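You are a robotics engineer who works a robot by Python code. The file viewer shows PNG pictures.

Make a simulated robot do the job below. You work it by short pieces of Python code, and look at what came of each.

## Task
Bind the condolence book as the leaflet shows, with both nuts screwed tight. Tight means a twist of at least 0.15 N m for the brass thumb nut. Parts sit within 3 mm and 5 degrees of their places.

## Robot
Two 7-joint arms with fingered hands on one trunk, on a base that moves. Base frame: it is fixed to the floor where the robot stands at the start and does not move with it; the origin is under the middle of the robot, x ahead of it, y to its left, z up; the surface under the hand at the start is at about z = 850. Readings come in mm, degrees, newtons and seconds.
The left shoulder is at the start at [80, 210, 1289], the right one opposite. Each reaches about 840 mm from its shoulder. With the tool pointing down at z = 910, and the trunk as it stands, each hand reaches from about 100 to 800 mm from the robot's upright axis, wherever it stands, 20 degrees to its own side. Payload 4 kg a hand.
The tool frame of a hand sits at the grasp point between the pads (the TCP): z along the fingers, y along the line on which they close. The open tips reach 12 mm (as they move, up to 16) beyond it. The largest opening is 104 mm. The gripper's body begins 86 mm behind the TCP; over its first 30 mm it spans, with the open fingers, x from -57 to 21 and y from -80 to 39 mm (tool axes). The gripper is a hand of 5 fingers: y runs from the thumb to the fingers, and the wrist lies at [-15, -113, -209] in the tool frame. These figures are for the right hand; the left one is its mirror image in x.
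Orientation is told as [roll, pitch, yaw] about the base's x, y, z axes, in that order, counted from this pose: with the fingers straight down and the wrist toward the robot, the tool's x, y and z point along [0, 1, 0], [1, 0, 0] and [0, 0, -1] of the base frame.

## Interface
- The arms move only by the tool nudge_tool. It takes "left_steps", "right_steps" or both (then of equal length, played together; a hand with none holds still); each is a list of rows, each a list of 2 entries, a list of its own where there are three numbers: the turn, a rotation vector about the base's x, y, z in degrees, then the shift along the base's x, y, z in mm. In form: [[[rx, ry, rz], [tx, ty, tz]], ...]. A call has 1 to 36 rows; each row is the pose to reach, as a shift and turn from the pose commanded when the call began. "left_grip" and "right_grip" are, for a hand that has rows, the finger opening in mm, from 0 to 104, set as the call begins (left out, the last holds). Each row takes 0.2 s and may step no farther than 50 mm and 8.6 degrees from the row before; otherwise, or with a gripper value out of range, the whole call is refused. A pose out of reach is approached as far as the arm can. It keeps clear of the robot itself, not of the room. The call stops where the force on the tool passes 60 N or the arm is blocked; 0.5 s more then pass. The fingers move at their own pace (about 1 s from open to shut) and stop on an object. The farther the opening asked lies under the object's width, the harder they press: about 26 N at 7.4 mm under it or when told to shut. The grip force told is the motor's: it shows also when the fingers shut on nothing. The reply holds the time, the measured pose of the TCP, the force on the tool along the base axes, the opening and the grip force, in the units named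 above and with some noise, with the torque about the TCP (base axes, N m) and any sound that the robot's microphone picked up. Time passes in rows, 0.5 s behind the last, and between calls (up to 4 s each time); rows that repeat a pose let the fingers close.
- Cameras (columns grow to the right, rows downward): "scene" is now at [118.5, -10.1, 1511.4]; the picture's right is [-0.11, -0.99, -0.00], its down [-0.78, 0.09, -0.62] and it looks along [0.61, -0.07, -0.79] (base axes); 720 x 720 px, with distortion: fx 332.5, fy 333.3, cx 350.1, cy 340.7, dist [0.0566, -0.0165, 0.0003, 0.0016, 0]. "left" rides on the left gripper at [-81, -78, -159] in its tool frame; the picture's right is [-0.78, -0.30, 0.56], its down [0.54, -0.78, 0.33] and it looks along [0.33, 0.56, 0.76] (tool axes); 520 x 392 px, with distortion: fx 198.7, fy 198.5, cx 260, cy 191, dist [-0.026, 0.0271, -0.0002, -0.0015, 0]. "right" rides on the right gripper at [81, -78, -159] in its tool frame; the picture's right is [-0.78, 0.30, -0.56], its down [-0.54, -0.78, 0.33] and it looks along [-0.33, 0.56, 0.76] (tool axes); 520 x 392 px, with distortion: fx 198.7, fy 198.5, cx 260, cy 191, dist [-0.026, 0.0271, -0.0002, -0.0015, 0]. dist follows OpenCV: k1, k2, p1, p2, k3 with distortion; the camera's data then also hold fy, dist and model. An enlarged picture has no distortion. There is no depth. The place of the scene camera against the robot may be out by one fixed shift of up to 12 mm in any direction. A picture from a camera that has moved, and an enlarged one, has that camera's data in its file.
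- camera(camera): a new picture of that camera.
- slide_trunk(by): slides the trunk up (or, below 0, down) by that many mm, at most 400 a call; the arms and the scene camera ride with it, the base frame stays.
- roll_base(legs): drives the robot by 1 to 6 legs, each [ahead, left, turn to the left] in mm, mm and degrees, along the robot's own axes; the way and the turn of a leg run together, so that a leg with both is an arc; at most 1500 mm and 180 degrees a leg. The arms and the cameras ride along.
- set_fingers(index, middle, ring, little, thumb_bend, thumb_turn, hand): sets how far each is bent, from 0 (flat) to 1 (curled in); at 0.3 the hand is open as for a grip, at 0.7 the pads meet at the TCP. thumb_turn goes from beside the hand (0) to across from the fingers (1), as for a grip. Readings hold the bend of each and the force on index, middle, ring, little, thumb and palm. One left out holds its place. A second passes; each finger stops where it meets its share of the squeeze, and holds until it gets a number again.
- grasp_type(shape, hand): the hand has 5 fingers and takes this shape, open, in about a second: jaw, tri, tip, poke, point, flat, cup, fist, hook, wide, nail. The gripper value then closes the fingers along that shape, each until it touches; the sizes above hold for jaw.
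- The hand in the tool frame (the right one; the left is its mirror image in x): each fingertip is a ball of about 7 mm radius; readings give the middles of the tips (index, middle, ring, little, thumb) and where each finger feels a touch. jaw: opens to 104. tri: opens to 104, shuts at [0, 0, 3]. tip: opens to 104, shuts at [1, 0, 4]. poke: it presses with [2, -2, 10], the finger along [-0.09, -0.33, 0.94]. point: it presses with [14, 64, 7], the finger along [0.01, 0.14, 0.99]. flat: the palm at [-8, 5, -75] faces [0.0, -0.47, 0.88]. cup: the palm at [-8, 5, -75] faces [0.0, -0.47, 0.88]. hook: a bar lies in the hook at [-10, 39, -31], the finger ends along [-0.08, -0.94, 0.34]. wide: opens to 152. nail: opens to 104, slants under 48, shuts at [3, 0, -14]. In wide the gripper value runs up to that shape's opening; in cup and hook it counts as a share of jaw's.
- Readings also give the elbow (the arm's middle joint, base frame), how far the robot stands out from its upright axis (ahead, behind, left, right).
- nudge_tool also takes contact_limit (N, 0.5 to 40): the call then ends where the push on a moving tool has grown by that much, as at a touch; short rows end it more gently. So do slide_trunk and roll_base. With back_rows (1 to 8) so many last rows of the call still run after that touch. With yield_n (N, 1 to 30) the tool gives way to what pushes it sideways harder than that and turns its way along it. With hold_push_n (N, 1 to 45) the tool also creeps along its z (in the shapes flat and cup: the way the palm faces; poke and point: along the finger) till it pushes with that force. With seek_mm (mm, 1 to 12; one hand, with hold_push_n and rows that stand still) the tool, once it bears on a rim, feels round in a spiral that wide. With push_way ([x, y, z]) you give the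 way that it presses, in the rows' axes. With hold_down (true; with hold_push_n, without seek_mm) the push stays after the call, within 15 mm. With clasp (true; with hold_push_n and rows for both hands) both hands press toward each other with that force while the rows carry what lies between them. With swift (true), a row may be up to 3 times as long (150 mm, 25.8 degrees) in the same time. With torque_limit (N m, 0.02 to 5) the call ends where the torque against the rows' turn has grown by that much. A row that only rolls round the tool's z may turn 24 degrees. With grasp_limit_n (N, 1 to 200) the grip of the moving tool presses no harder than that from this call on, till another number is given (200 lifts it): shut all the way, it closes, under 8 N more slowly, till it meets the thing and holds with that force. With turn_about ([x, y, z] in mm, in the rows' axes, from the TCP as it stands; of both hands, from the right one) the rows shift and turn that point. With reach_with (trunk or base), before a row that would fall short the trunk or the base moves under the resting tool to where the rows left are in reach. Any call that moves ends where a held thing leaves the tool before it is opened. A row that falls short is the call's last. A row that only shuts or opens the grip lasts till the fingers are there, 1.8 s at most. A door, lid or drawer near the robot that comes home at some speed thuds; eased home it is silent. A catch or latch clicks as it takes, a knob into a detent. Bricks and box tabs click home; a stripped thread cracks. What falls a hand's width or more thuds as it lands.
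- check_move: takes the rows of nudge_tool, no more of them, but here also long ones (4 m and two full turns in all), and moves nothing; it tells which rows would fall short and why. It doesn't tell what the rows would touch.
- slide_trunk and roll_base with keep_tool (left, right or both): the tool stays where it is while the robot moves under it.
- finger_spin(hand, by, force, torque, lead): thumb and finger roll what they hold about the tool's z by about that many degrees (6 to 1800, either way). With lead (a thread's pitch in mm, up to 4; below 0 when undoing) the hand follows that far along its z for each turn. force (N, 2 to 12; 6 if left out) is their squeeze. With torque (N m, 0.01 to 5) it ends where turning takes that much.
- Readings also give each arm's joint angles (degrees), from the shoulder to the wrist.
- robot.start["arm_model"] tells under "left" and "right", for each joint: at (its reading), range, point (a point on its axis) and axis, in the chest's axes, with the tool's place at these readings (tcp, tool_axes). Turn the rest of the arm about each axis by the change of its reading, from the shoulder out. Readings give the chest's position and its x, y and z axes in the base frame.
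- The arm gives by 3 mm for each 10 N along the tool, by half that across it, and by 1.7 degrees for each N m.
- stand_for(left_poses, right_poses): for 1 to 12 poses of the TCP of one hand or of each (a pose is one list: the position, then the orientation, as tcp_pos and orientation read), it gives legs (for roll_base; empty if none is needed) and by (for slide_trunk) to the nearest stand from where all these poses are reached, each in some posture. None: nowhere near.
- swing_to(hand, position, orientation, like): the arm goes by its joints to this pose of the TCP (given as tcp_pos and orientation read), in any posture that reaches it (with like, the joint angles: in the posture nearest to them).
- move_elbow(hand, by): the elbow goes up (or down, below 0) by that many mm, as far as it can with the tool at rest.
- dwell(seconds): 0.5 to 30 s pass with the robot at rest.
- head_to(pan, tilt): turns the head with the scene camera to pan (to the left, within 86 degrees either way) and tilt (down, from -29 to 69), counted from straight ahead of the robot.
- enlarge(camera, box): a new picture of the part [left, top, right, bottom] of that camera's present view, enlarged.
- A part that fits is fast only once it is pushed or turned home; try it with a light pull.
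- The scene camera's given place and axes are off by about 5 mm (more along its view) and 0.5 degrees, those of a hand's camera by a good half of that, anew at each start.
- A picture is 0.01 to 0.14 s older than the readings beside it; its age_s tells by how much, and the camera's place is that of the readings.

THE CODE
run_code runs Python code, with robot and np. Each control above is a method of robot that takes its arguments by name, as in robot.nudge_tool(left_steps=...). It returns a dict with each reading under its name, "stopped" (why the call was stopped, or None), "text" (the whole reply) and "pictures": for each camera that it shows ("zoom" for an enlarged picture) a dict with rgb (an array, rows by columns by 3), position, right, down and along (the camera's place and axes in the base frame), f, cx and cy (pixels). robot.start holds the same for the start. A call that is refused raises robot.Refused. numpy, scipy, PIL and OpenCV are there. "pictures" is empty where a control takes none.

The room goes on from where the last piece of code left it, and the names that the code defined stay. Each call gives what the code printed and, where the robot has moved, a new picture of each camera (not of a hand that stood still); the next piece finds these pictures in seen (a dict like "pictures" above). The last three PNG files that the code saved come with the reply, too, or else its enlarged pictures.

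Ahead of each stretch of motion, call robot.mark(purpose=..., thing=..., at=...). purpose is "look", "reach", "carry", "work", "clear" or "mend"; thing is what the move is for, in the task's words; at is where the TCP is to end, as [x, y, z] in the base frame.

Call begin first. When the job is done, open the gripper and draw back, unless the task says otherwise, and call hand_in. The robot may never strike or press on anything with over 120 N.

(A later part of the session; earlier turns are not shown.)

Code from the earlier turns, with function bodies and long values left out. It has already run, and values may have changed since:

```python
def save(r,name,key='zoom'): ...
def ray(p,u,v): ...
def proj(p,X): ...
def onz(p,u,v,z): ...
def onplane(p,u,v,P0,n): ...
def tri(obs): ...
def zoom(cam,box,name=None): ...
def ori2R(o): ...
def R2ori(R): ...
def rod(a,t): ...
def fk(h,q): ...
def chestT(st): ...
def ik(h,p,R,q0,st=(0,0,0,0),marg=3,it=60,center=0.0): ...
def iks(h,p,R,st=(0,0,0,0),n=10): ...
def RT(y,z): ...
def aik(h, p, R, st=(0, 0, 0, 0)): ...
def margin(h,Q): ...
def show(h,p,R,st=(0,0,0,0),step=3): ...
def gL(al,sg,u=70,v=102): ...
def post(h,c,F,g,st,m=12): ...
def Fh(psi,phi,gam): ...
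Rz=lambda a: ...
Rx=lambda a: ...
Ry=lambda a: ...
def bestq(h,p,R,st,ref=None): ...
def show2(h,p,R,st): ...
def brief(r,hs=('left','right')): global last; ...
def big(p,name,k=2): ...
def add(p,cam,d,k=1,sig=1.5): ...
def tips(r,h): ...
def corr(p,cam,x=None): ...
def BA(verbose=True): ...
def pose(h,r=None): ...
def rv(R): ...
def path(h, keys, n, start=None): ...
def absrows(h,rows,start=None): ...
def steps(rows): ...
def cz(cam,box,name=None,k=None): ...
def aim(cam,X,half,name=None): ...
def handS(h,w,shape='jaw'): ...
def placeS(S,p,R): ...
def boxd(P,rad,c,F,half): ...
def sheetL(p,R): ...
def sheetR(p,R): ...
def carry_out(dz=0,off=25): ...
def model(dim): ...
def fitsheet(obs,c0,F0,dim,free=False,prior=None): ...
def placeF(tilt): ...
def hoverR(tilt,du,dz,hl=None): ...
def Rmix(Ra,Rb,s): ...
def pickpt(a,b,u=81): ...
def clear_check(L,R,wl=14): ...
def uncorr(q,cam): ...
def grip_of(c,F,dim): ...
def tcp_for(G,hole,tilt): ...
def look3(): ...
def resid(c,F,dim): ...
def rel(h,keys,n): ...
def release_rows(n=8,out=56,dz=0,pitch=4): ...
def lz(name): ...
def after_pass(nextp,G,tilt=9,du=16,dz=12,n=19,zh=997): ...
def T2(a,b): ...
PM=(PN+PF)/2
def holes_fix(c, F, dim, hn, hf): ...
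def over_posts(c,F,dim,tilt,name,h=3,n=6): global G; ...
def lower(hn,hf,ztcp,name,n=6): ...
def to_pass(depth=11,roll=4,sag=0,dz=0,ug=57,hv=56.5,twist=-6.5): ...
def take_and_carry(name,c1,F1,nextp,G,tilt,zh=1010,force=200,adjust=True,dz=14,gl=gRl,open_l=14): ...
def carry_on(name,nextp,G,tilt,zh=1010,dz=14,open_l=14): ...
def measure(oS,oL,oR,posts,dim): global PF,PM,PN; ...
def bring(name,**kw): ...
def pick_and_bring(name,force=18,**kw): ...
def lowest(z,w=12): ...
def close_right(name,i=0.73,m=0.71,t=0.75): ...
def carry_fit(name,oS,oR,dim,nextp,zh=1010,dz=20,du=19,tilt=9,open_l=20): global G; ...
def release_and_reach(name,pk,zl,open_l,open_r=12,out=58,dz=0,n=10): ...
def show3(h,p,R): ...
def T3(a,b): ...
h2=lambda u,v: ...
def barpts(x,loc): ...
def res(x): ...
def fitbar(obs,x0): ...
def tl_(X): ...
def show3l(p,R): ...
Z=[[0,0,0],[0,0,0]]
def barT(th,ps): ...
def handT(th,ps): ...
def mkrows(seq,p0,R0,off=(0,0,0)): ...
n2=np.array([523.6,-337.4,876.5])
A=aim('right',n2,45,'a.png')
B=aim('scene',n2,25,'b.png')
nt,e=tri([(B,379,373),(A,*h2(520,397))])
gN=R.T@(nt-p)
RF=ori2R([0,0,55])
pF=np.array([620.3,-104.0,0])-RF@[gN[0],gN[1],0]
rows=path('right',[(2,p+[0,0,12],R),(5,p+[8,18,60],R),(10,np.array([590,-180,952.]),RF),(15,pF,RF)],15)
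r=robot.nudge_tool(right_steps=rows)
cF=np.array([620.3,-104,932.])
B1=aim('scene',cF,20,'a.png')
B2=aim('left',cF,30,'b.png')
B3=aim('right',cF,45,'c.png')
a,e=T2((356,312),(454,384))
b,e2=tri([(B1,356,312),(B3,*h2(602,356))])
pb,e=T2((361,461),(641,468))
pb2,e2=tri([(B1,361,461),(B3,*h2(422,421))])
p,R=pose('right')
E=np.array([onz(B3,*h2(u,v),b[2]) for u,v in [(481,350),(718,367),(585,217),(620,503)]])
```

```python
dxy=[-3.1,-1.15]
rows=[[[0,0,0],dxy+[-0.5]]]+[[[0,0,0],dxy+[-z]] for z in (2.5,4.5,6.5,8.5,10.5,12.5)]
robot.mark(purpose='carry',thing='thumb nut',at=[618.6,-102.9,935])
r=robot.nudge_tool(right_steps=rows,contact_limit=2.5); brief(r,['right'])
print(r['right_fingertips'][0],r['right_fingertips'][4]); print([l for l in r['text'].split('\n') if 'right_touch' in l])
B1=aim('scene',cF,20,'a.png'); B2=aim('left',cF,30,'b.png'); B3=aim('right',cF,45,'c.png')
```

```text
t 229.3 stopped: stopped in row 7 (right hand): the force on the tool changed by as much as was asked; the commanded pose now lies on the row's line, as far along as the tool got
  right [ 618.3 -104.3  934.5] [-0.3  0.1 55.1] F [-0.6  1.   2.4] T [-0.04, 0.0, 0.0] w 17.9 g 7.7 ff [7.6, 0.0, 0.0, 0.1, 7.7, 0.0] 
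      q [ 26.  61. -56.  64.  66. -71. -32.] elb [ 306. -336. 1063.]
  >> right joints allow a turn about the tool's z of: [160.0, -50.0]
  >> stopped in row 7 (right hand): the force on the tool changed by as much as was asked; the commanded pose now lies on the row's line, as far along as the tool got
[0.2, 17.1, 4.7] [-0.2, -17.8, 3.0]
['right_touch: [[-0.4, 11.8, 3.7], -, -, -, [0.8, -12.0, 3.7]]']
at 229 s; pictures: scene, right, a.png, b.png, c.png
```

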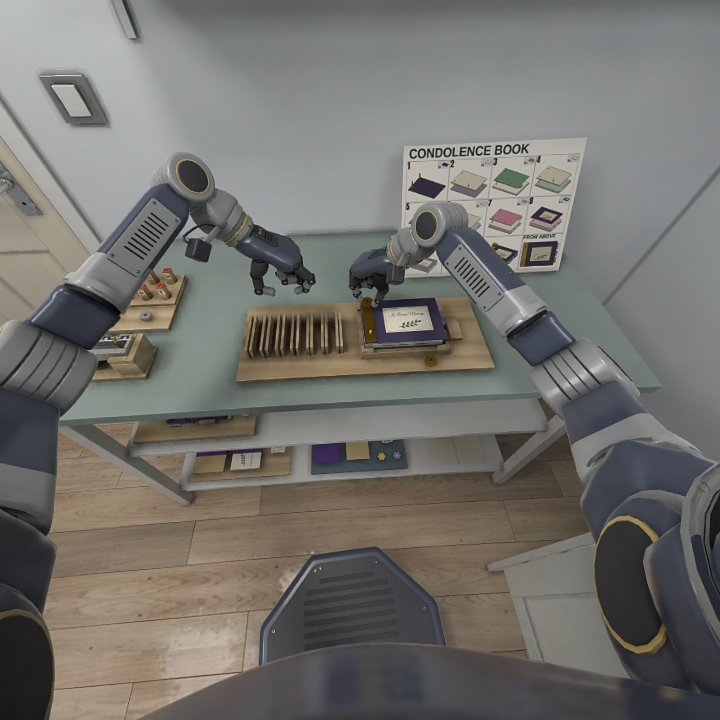

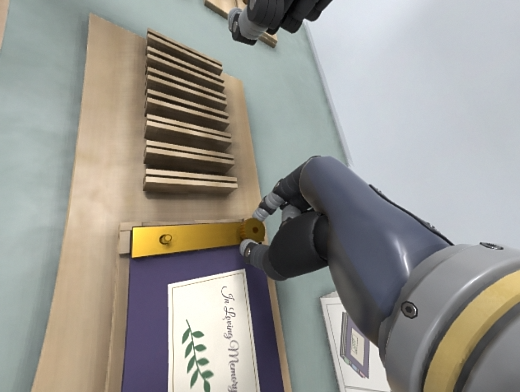

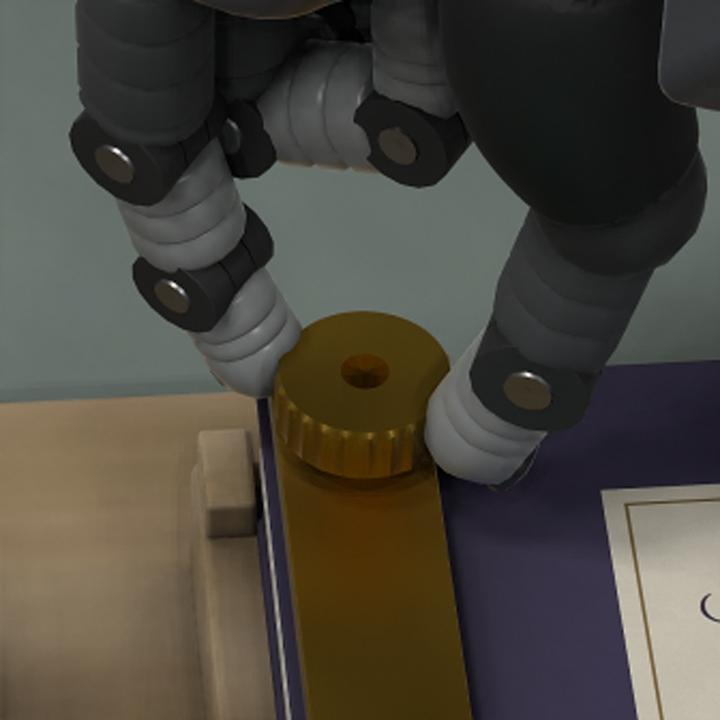

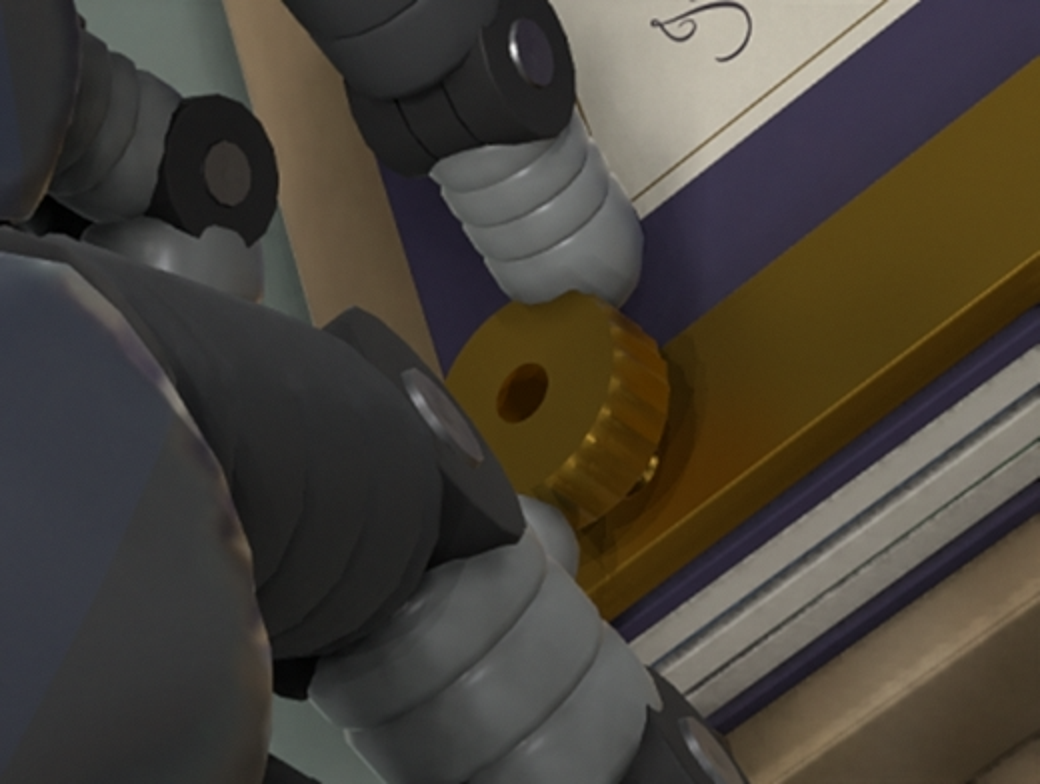

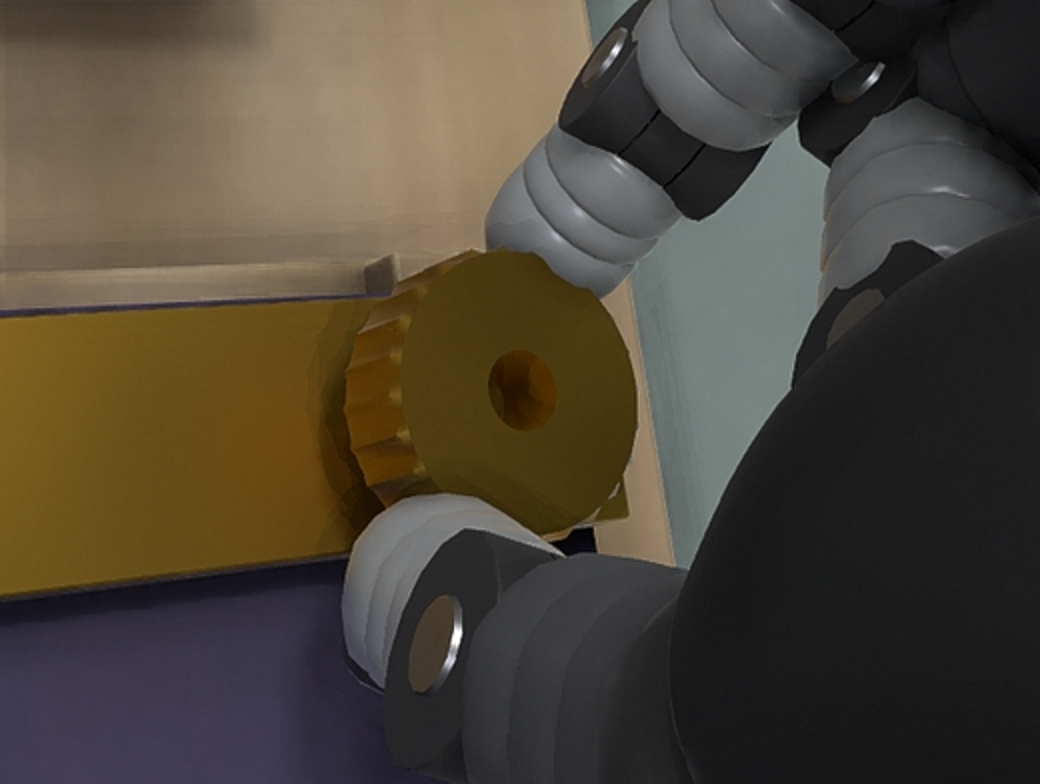

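```python
a0,e=T2((365,371),(523,392)); print('nut top',a0,e)
robot.mark(purpose='work',thing='thumb nut',at=[618.3,-104.3,932])
r=robot.finger_spin(hand='right',by=720,lead=1.25,torque=0.2); brief(r,['right'])
print(r['right_fingertips'][0],r['right_fingertips'][4]); print([l for l in r['text'].split('\n') if 'right_touch' in l])
B1=aim('scene',cF,20,'a.png'); B2=aim('left',cF,30,'b.png'); B3=aim('right',cF,45,'c.png')
```

```text
nut top [ 620.5 -104.2  932.8] [0.3, 0.3]
t 265.3 stopped: None
  right [ 619.5 -103.6  931. ] [-0.3  0.1 55.1] F [ 0.1  1.  -0.4] T [0.02, -0.01, -0.02] w 24.8 g 0.0 ff [0.1, 0.1, 0.0, 0.1, 0.0, 0.1] 
      q [ 25.  61. -56.  64.  66. -71. -32.] elb [ 306. -338. 1063.]
  >> fingers rolled: 719.0
  >> strokes: 18
[6.4, 20.9, 4.6] [-6.1, -21.2, 3.4]
[]
at 265 s; pictures: scene, right, a.png, b.png, c.png
```

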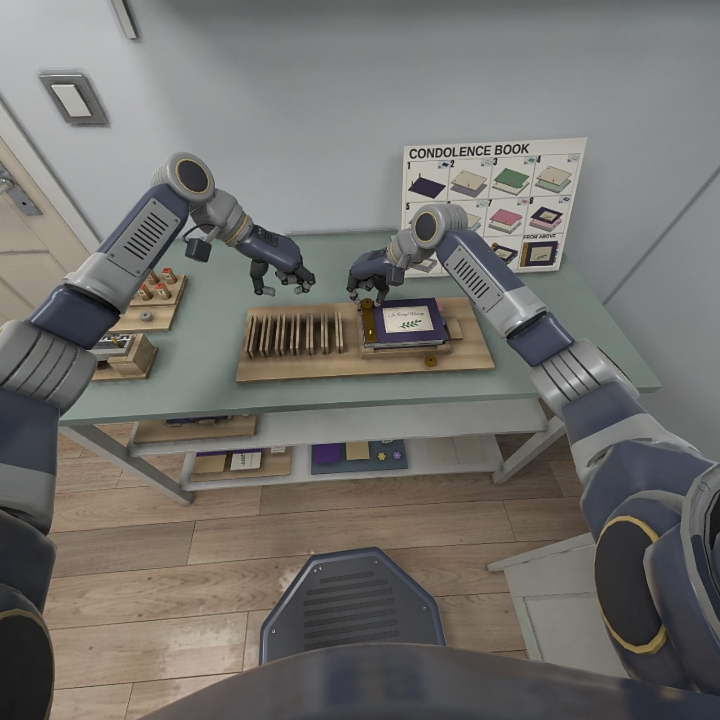

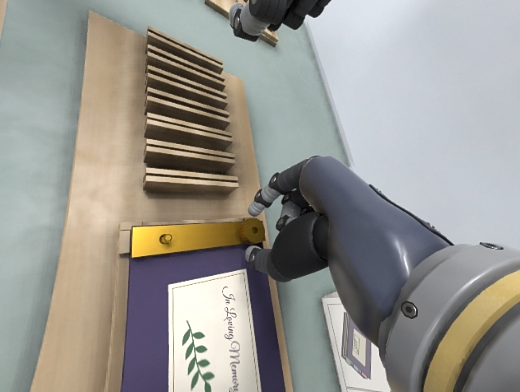

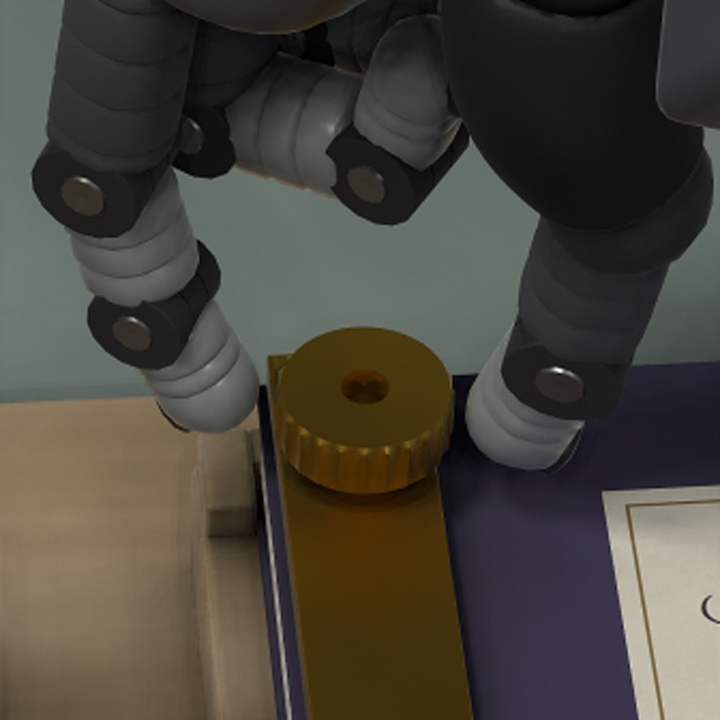

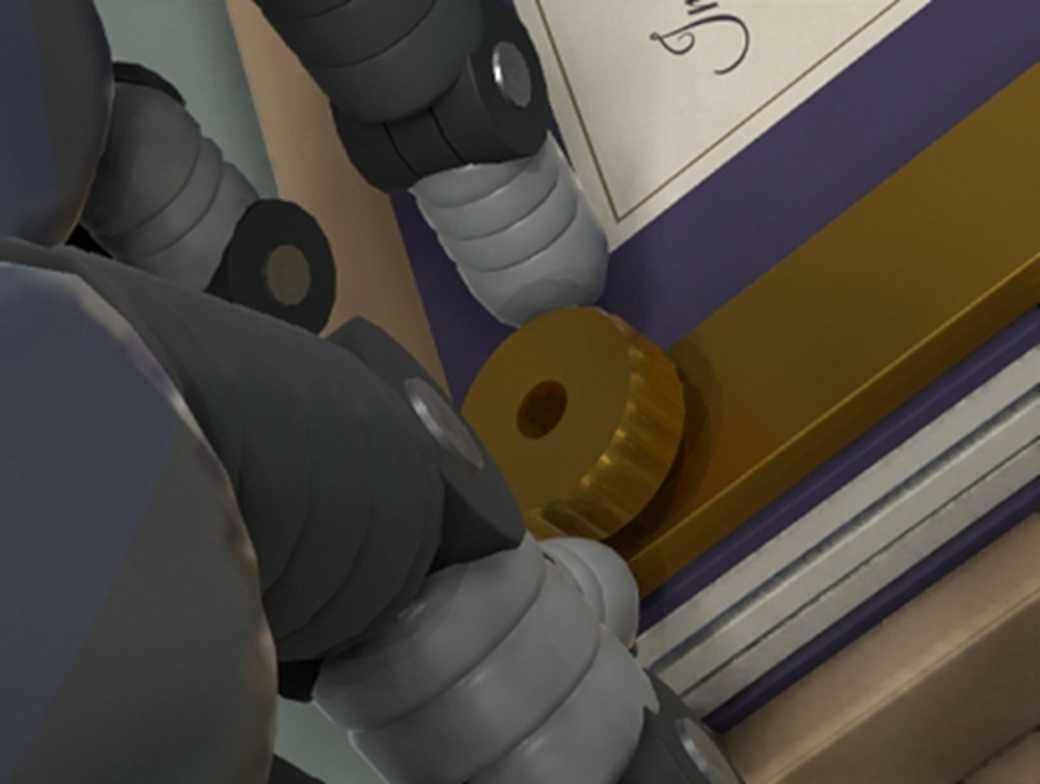

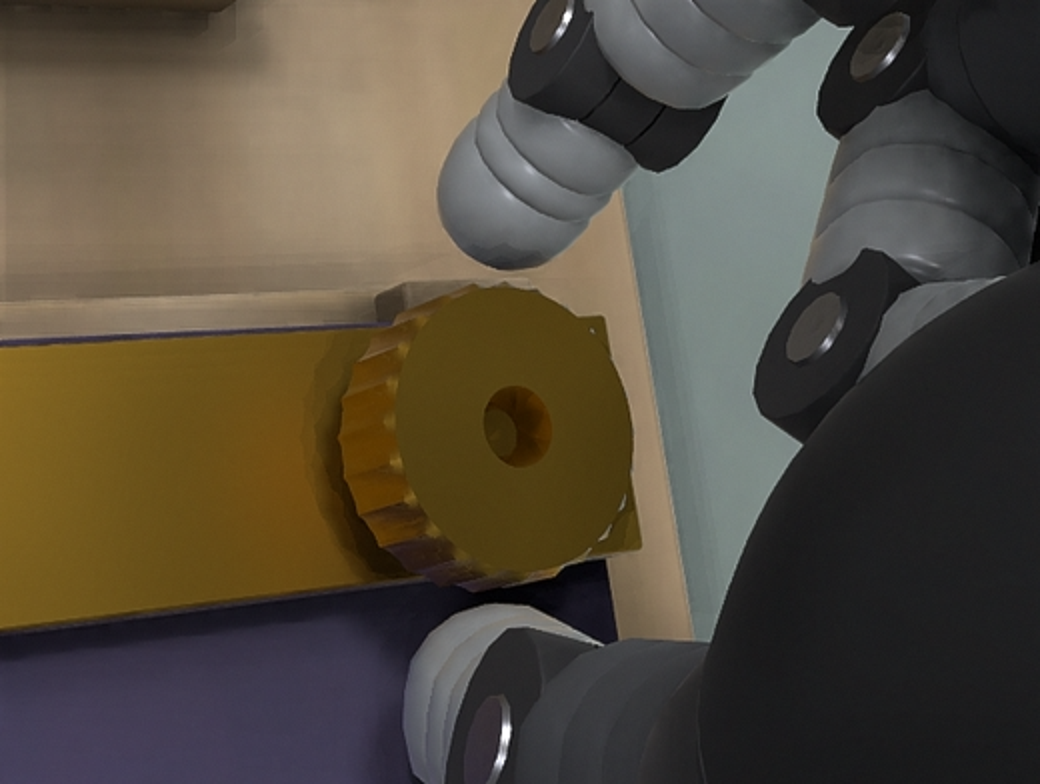

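```python
a1,e=T2((366,386),(541,409)); print('nut top',a1,e,a0-a1)
robot.mark(purpose='work',thing='thumb nut',at=[619.5,-103.6,927])
r=robot.finger_spin(hand='right',by=1200,lead=1.25,torque=0.24); brief(r,['right'])
print(r['right_fingertips'][0],r['right_fingertips'][4]); print([l for l in r['text'].split('\n') if 'right_touch' in l])
B1=aim('scene',cF,20,'a.png'); B2=aim('left',cF,30,'b.png'); B3=aim('right',cF,45,'c.png')
```

```text
nut top [ 620.6 -104.6  929.9] [0.3, 0.3] [-0.1  0.3  3. ]
t 338.1 stopped: it turns too hard, or the strokes slip, at about 0.21 N m
  right [611.4 -96.3 931.2] [ 0.3 -0.6  2.2] F [ 0.5 -0.5  0.6] T [-0.02, -0.03, 0.01] w 51.8 g 0.1 ff [1.4, 0.1, 0.0, 0.1, 0.0, 0.1] 
      q [ 15.  47. -44.  81.  15. -82.  29.] elb [ 278. -274. 1001.]
  >> fingers rolled: 546.0
  >> strokes: 15
  >> stopped: it turns too hard, or the strokes slip, at about 0.21 N m
[0.6, 32.6, 4.3] [0.4, -33.0, 2.9]
['right_touch: [[0.3, 28.4, 4.2], -, -, -, -]']
at 338 s; pictures: scene, right, a.png, b.png, c.png
```

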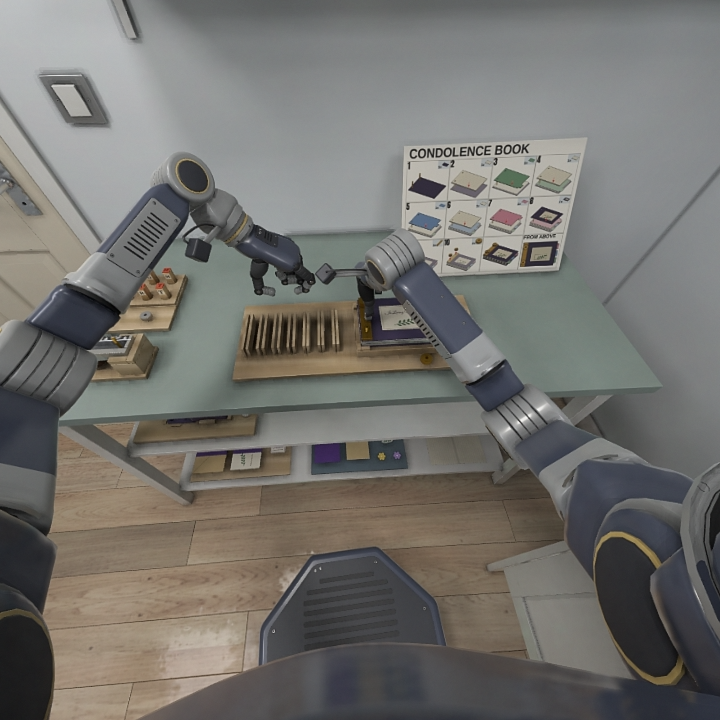

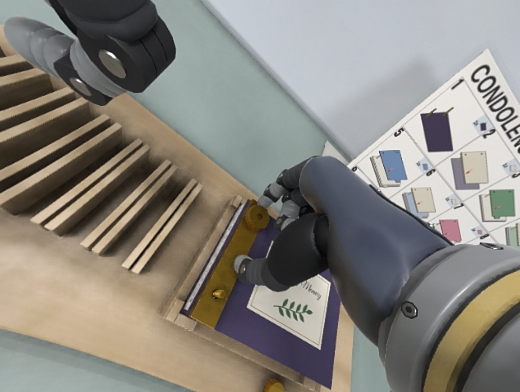

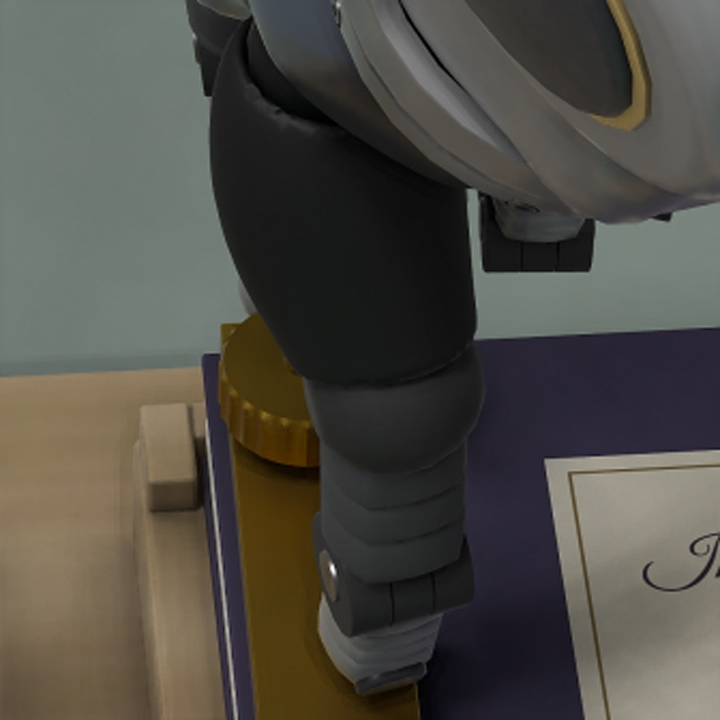

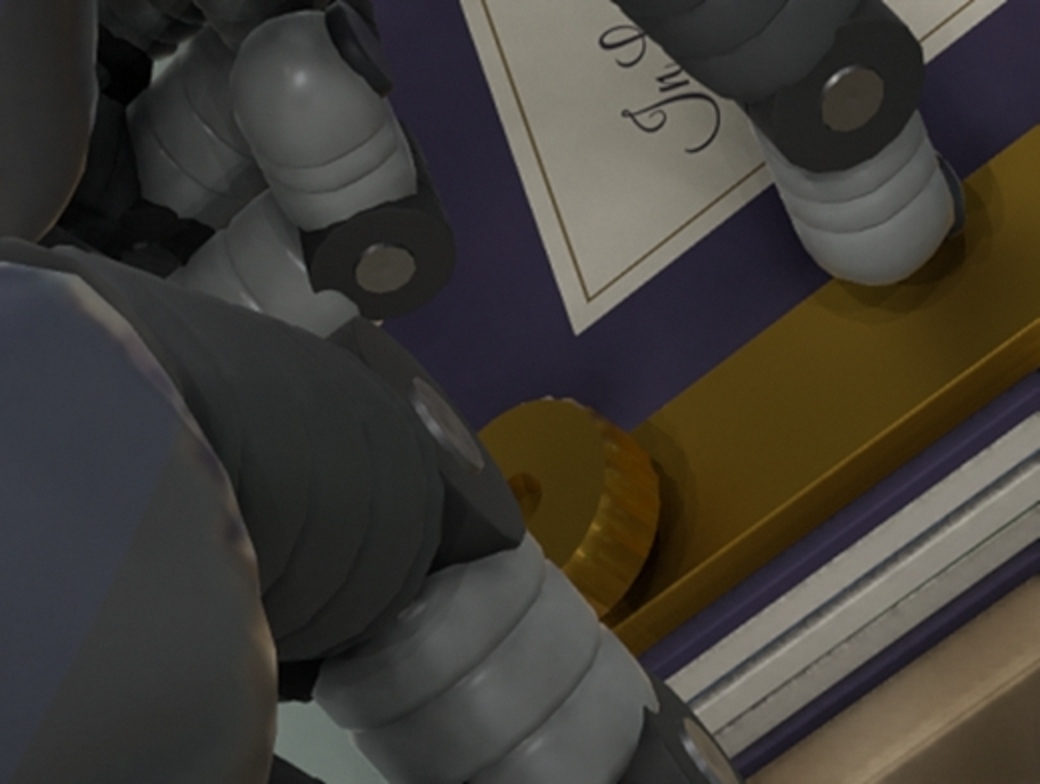

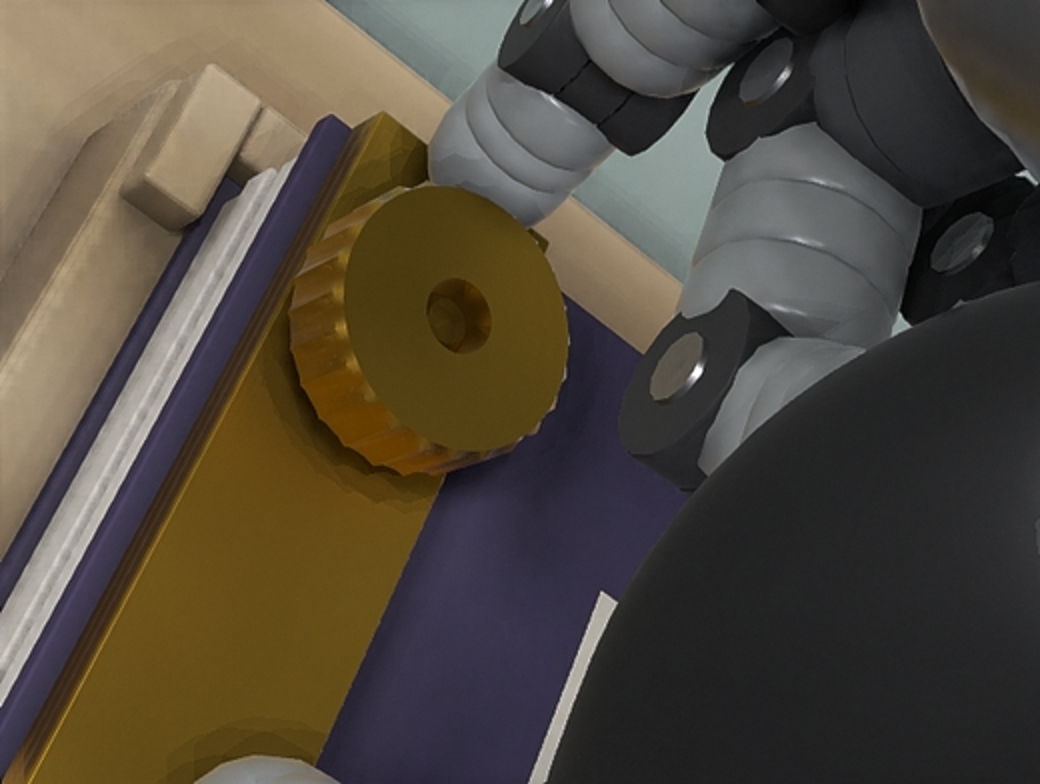

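```python
print(last['text'])
nf,e=tri([(B2,*h2(518,493)),(B3,*h2(459,316))]); print('far nut top',nf,e)
p,R=pose('right'); print('in tool',tl_(nf),'right cam only',[tl_(onz(B3,*h2(459,316),z)).tolist() for z in (927,928,929)])
B1=aim('scene',PM+[-40,-50,-20],55,'a.png'); B2=aim('left',PM+[0,5,-5],45,'b.png'); B3=aim('right',PM+[-20,-10,-10],110,'c.png')
```

```text
time: 338.1
left_tcp_pos: [584.8, 64.0, 1000.6]
left_orientation: [-0.1, 0.1, -92.9]
left_contact_force: [-0.2, 0.6, 0.6]
left_mean force: [-0.06, 0.04, 0.08]
left_torque: [-0.04, 0.01, 0.0]
left_width: 34.3
left_grip_force: 0.0
left_shape: nail
left_bend: [0.69, 0.93, 0.95, 0.96, 0.49, 1.0]
left_finger forces: [0.0, 0.0, 0.0, 0.1, 0.0, 0.0]
left_fingertips: [[-2.1, 24.1, -13.8], [8.4, -4.0, -48.1], [24.8, -6.6, -55.4], [35.8, -8.3, -61.9], [-2.4, -25.2, -15.1]]
left_joint angles: [18.6, 76.2, -61.2, 51.4, 94.1, -86.8, -64.1]
left_elbow: [348.3, 315.0, 1137.2]
right_tcp_pos: [611.4, -96.3, 931.2]
right_orientation: [0.3, -0.6, 2.2]
right_contact_force: [0.5, -0.5, 0.6]
right_mean force: [0.31, 0.16, -0.09]
right_torque: [-0.02, -0.03, 0.01]
right_width: 51.8
right_grip_force: 0.1
right_shape: tip
right_bend: [0.49, 0.93, 0.95, 0.96, 0.5, 1.0]
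right_finger forces: [1.4, 0.1, 0.0, 0.1, 0.0, 0.1]
right_fingertips: [[0.6, 32.6, 4.3], [-8.9, -4.7, -47.1], [-24.8, -7.4, -55.8], [-37.1, -8.2, -62.2], [0.4, -33.0, 2.9]]
right_touch: [[0.3, 28.4, 4.2], -, -, -, -]
right_joint angles: [14.6, 46.6, -43.9, 81.2, 14.7, -81.5, 29.4]
right_elbow: [277.6, -274.4, 1001.0]
trunk travel left (down, up): [-593.0, 247.0]
robot x, y, heading: [1.4, 1.0, 0.0]
stands out: [664.0, 270.0, 394.0, 346.0]
chest position: [4.4, -0.2, 1218.6]
chest axes: [[1.0, 0.0, -0.0036], [0.0, 1.0, -0.0001], [0.0036, 0.0001, 1.0]]
head pan, tilt: [-6.4, 51.7]
fingers rolled: 546.0
strokes: 15
stopped: it turns too hard, or the strokes slip, at about 0.21 N m
far nut top [625.8 -96.5 929.6] [1.1, 1.1]
in tool [-0.7 14.4  1.7] right cam only [[-1.5, 14.6, 4.3], [-1.0, 14.0, 3.3], [-0.5, 13.5, 2.3]]
at 338 s; pictures: a.png, b.png, c.png
```

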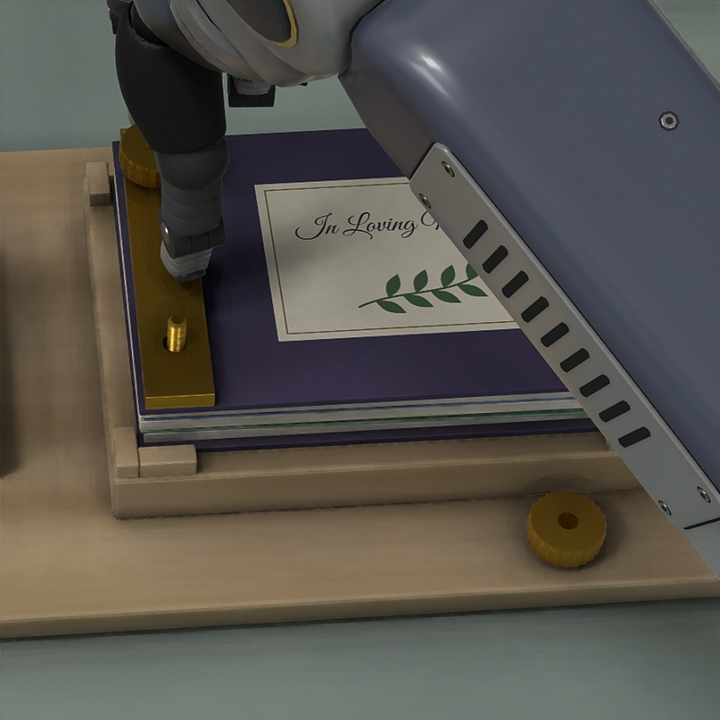

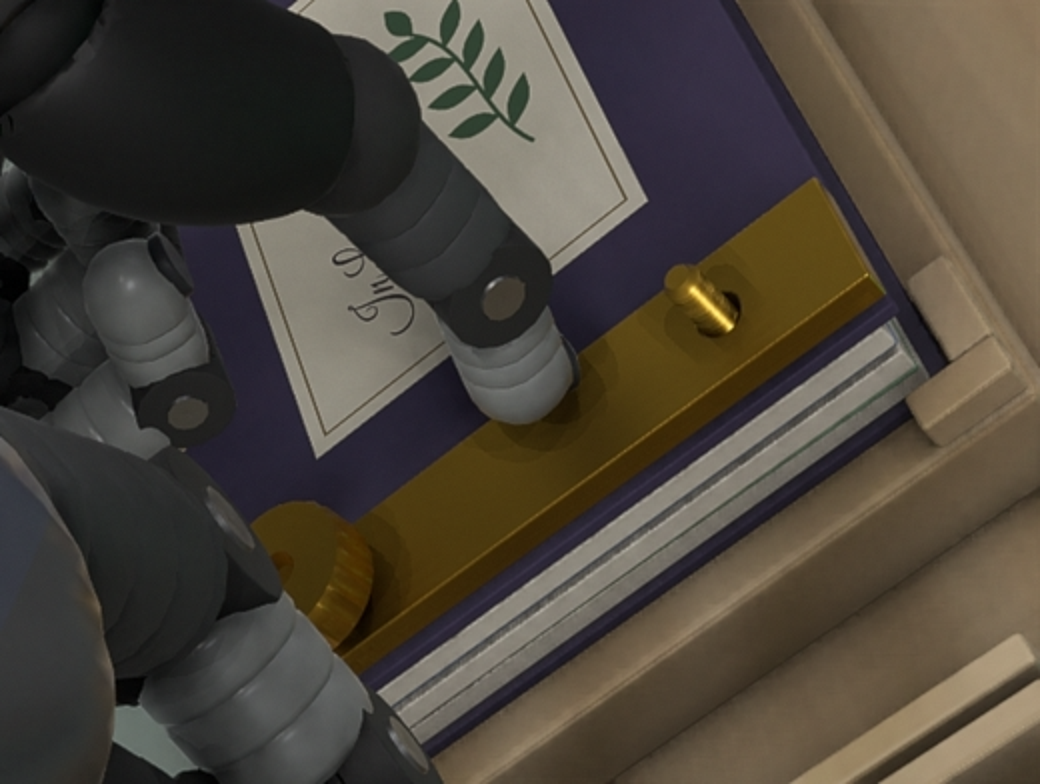

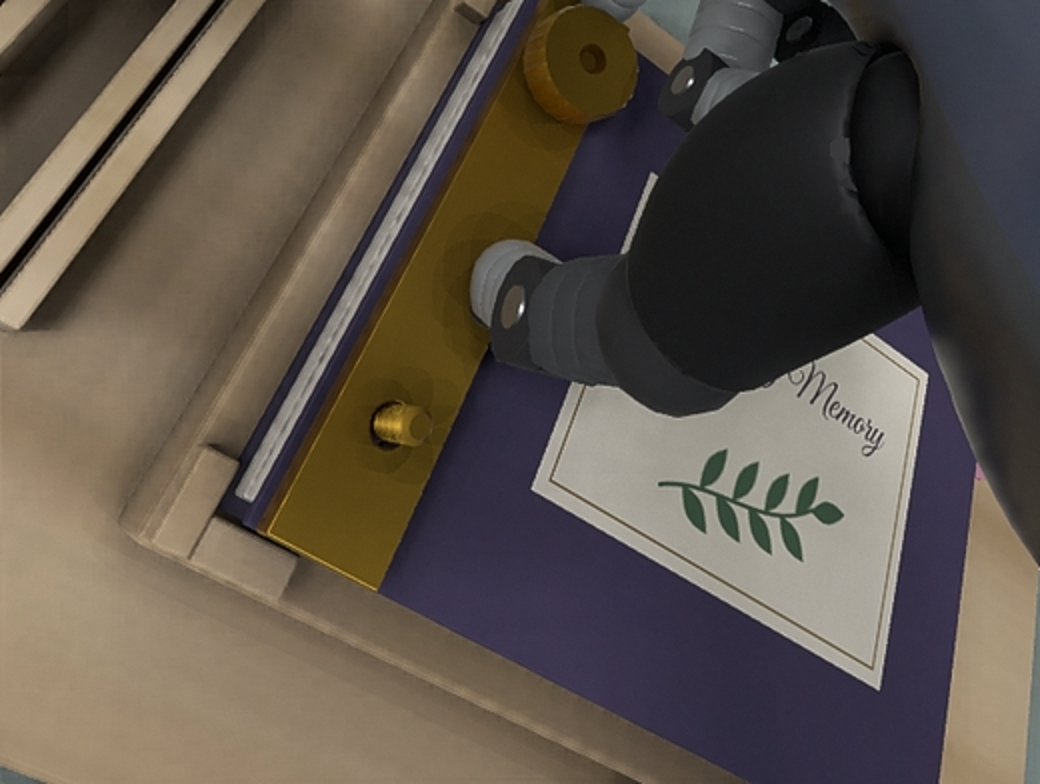

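```python
PN3,e=T2((176,320),(679,277)); print('near post',PN3,e, onz(B1,176,320,926.6))
n1=onz(B1,568,521,877.2); print('nut1',n1)
print('jig front bottom',onz(B1,115,516,865.5),onz(B1,520,497,865.5),'top',onz(B1,113,486,885))
for yaw in (-70,-80,-90): show3('right',n1,ori2R([0,0,yaw]))
p,R=pose('right'); RN1=ori2R([0,0,-82]); pN1=np.r_[n1[:2],890.]
rows=path('right',[(1,p+[3,0,4],R),(3,p+[0,-10,30],R),(7,np.array([560,-170,968.]),Rmix(R,RN1,.35)),(13,np.r_[n1[:2]+[-2,0],945],Rmix(R,RN1,.96)),(17,pN1,RN1)],17)
print(np.linalg.norm(np.diff(np.array([[0,0,0]]+[x[0] for x in rows]),axis=0),axis=1).round(1))
SR=handS('right',52,'tip'); SL_=handS('left',34,'tip'); pl=pose('left')
print([round(float((np.linalg.norm(placeS(SR,*a)[0][:,None]-placeS(SL_,*pl)[0][None],axis=2)-SR[:,3][:,None]-SL_[:,3][None]).min())) for a in absrows('right',rows)])
print(robot.check_move(right_steps=rows)['text'])
```

```text
near post [551.1 -93.  927.1] [0.5, 0.5] [550.9 -92.7 926.6]
nut1 [ 493.7 -214.1  877.2]
jig front bottom [520.4 -70.4 865.5] [ 512.9 -204.9  865.5] top [518.6 -69.2 885. ]
[ 493.7 -214.1  877.2] wrist [ 441. -113. 1086.]
      [  31.   79. -107.   90.   52.  -99.  134.] elb [ 324. -378. 1167.] m 16
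      [  26.   90. -119.   90.   65.  -89.  141.] elb [ 343. -357. 1232.] m 26
      [  31.   79. -107.   90. -128.   99.  -46.] elb [ 324. -378. 1167.] m 16
      [  26.   90. -119.   90. -115.   89.  -39.] elb [ 343. -357. 1232.] m 26
[ 493.7 -214.1  877.2] wrist [ 459. -105. 1086.]
      [  27.   82. -109.   85.   61.  -99.  143.] elb [ 338. -361. 1186.] m 16
      [  21.   93. -122.   85.   75.  -88.  147.] elb [ 352. -335. 1247.] m 25
      [  27.   82. -109.   85. -119.   99.  -37.] elb [ 338. -361. 1186.] m 16
      [  21.   93. -122.   85. -105.   88.  -33.] elb [ 352. -335. 1247.] m 25
[ 493.7 -214.1  877.2] wrist [ 479. -101. 1086.]
      [  23.   86. -113.   80.   71.  -99.  150.] elb [ 349. -345. 1205.] m 16
      [  17.   96. -127.   80.   85.  -87.  153.] elb [ 359. -314. 1261.] m 19
      [  21.   89. -117.   80. -105.   95.  -29.] elb [ 353. -337. 1224.] m 20
      [  15.   99. -132.   80.  -91.   84.  -27.] elb [ 361. -301. 1278.] m 15
[ 0.   0.   0.   3.1  7.7  9.6  9.   9.1 10.6 10.8  9.8  7.4  3.7  1.3  1.1  0.7  0.3]
[37, 44, 55, 63, 72, 79, 85, 88, 94, 102, 112, 121, 125, 124, 124, 122, 121]
every row is in reach
right fingertips at the last pose, as now bent (base frame): [[497.0, -247.0, 885.0], [483.0, -212.0, 936.0], [467.0, -211.0, 945.0], [455.0, -211.0, 951.0], [488.0, -182.0, 886.0]]
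at 338 s; pictures: scene
```

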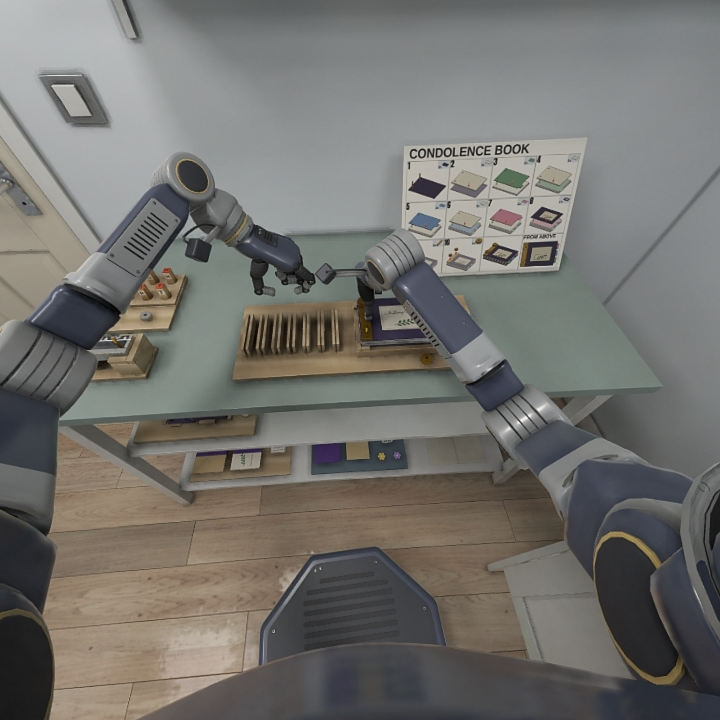

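```python
RN1=ori2R([0,0,-84]); pN1=np.r_[n1[:2],896.]
rows=path('right',[(1,p+[3,0,4],R),(3,p+[0,-10,30],Rmix(R,RN1,.04)),(7,np.array([560,-170,968.]),Rmix(R,RN1,.35)),(14,np.r_[n1[:2]+[-2,0],945],Rmix(R,RN1,.94)),(18,pN1,RN1)],18)
print(np.linalg.norm(np.diff(np.array([[0,0,0]]+[x[0] for x in rows]),axis=0),axis=1).round(1))
ck_=robot.check_move(right_steps=rows)['text']; print(ck_)
if 'every row is in reach' in ck_:
    robot.mark(purpose='reach',thing='thumb nut',at=[round(n1[0],1),round(n1[1],1),877.])
    r=robot.nudge_tool(right_steps=rows); brief(r,['right'])
    print(r['right_fingertips'][0],r['right_fingertips'][4],tips(r,'right')[[0,4]])
    B=aim('scene',n1+[0,0,10],28,'a.png'); A=aim('right',n1+[0,0,5],55,'b.png'); B2=aim('left',n1+[0,0,10],30,'c.png')
```

```text
[0.  1.1 2.4 4.3 6.9 7.9 7.6 7.7 8.7 9.  8.6 7.6 5.9 3.5 2.  1.6 1.1 0.4]
every row is in reach
right fingertips at the last pose, as now bent (base frame): [[496.0, -247.0, 891.0], [483.0, -211.0, 942.0], [467.0, -210.0, 951.0], [455.0, -210.0, 957.0], [489.0, -181.0, 892.0]]
Traceback (most recent call last):
  File "code136", line 7, in <module>
    r=robot.nudge_tool(right_steps=rows); brief(r,['right'])
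Refused: row 9 steps farther than a row can; nothing moved
at 338 s; pictures: scene
```

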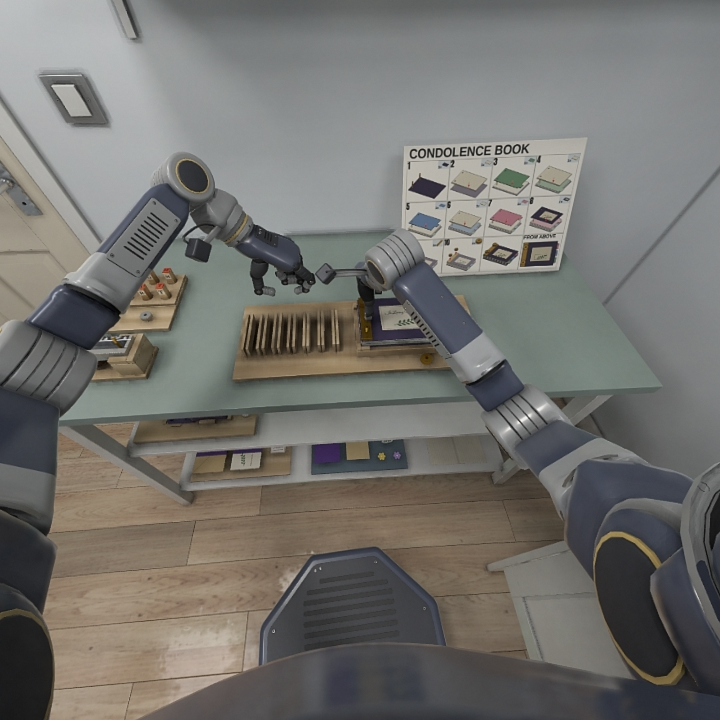

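```python
rows=path('right',[(1,p+[3,0,4],R),(3,p+[0,-10,30],Rmix(R,RN1,.04)),(7,np.array([560,-170,968.]),Rmix(R,RN1,.35)),(15,np.r_[n1[:2]+[-2,0],945],Rmix(R,RN1,.96)),(19,pN1,RN1)],19)
print(np.linalg.norm(np.diff(np.array([[0,0,0]]+[x[0] for x in rows]),axis=0),axis=1).round(1))
robot.mark(purpose='reach',thing='thumb nut',at=[round(n1[0],1),round(n1[1],1),877.])
r=robot.nudge_tool(right_steps=rows); brief(r,['right'])
print(r['right_fingertips'][0],r['right_fingertips'][4],tips(r,'right')[[0,4]])
B=aim('scene',n1+[0,0,10],28,'a.png'); A=aim('right',n1+[0,0,5],55,'b.png'); B2=aim('left',n1+[0,0,10],30,'c.png')
```

```text
[0.  1.1 2.4 4.4 7.  8.  7.4 7.2 8.  8.3 8.1 7.4 6.3 4.7 2.6 1.3 1.1 0.7 0.3]
t 342.4 stopped: None
  right [ 492.2 -213.7  895. ] [  0.   -0.1 -84.1] F [-0.7  0.1  0.4] T [-0.01, 0.03, 0.01] w 50.1 g 0.0 ff [0.0, 0.1, 0.0, 0.0, 0.0, 0.1] 
      q [ -36.   34.   30.   86.  -57. -108.   72.] elb [ 196. -108.  959.]
  >> right joints allow a turn about the tool's z of: [110.0, -290.0]
[-0.4, 32.1, 3.1] [0.4, -33.0, 2.9] [[ 495.1 -245.7  892. ]
 [ 489.2 -180.8  892. ]]
at 342 s; pictures: scene, right, a.png, b.png, c.png
```

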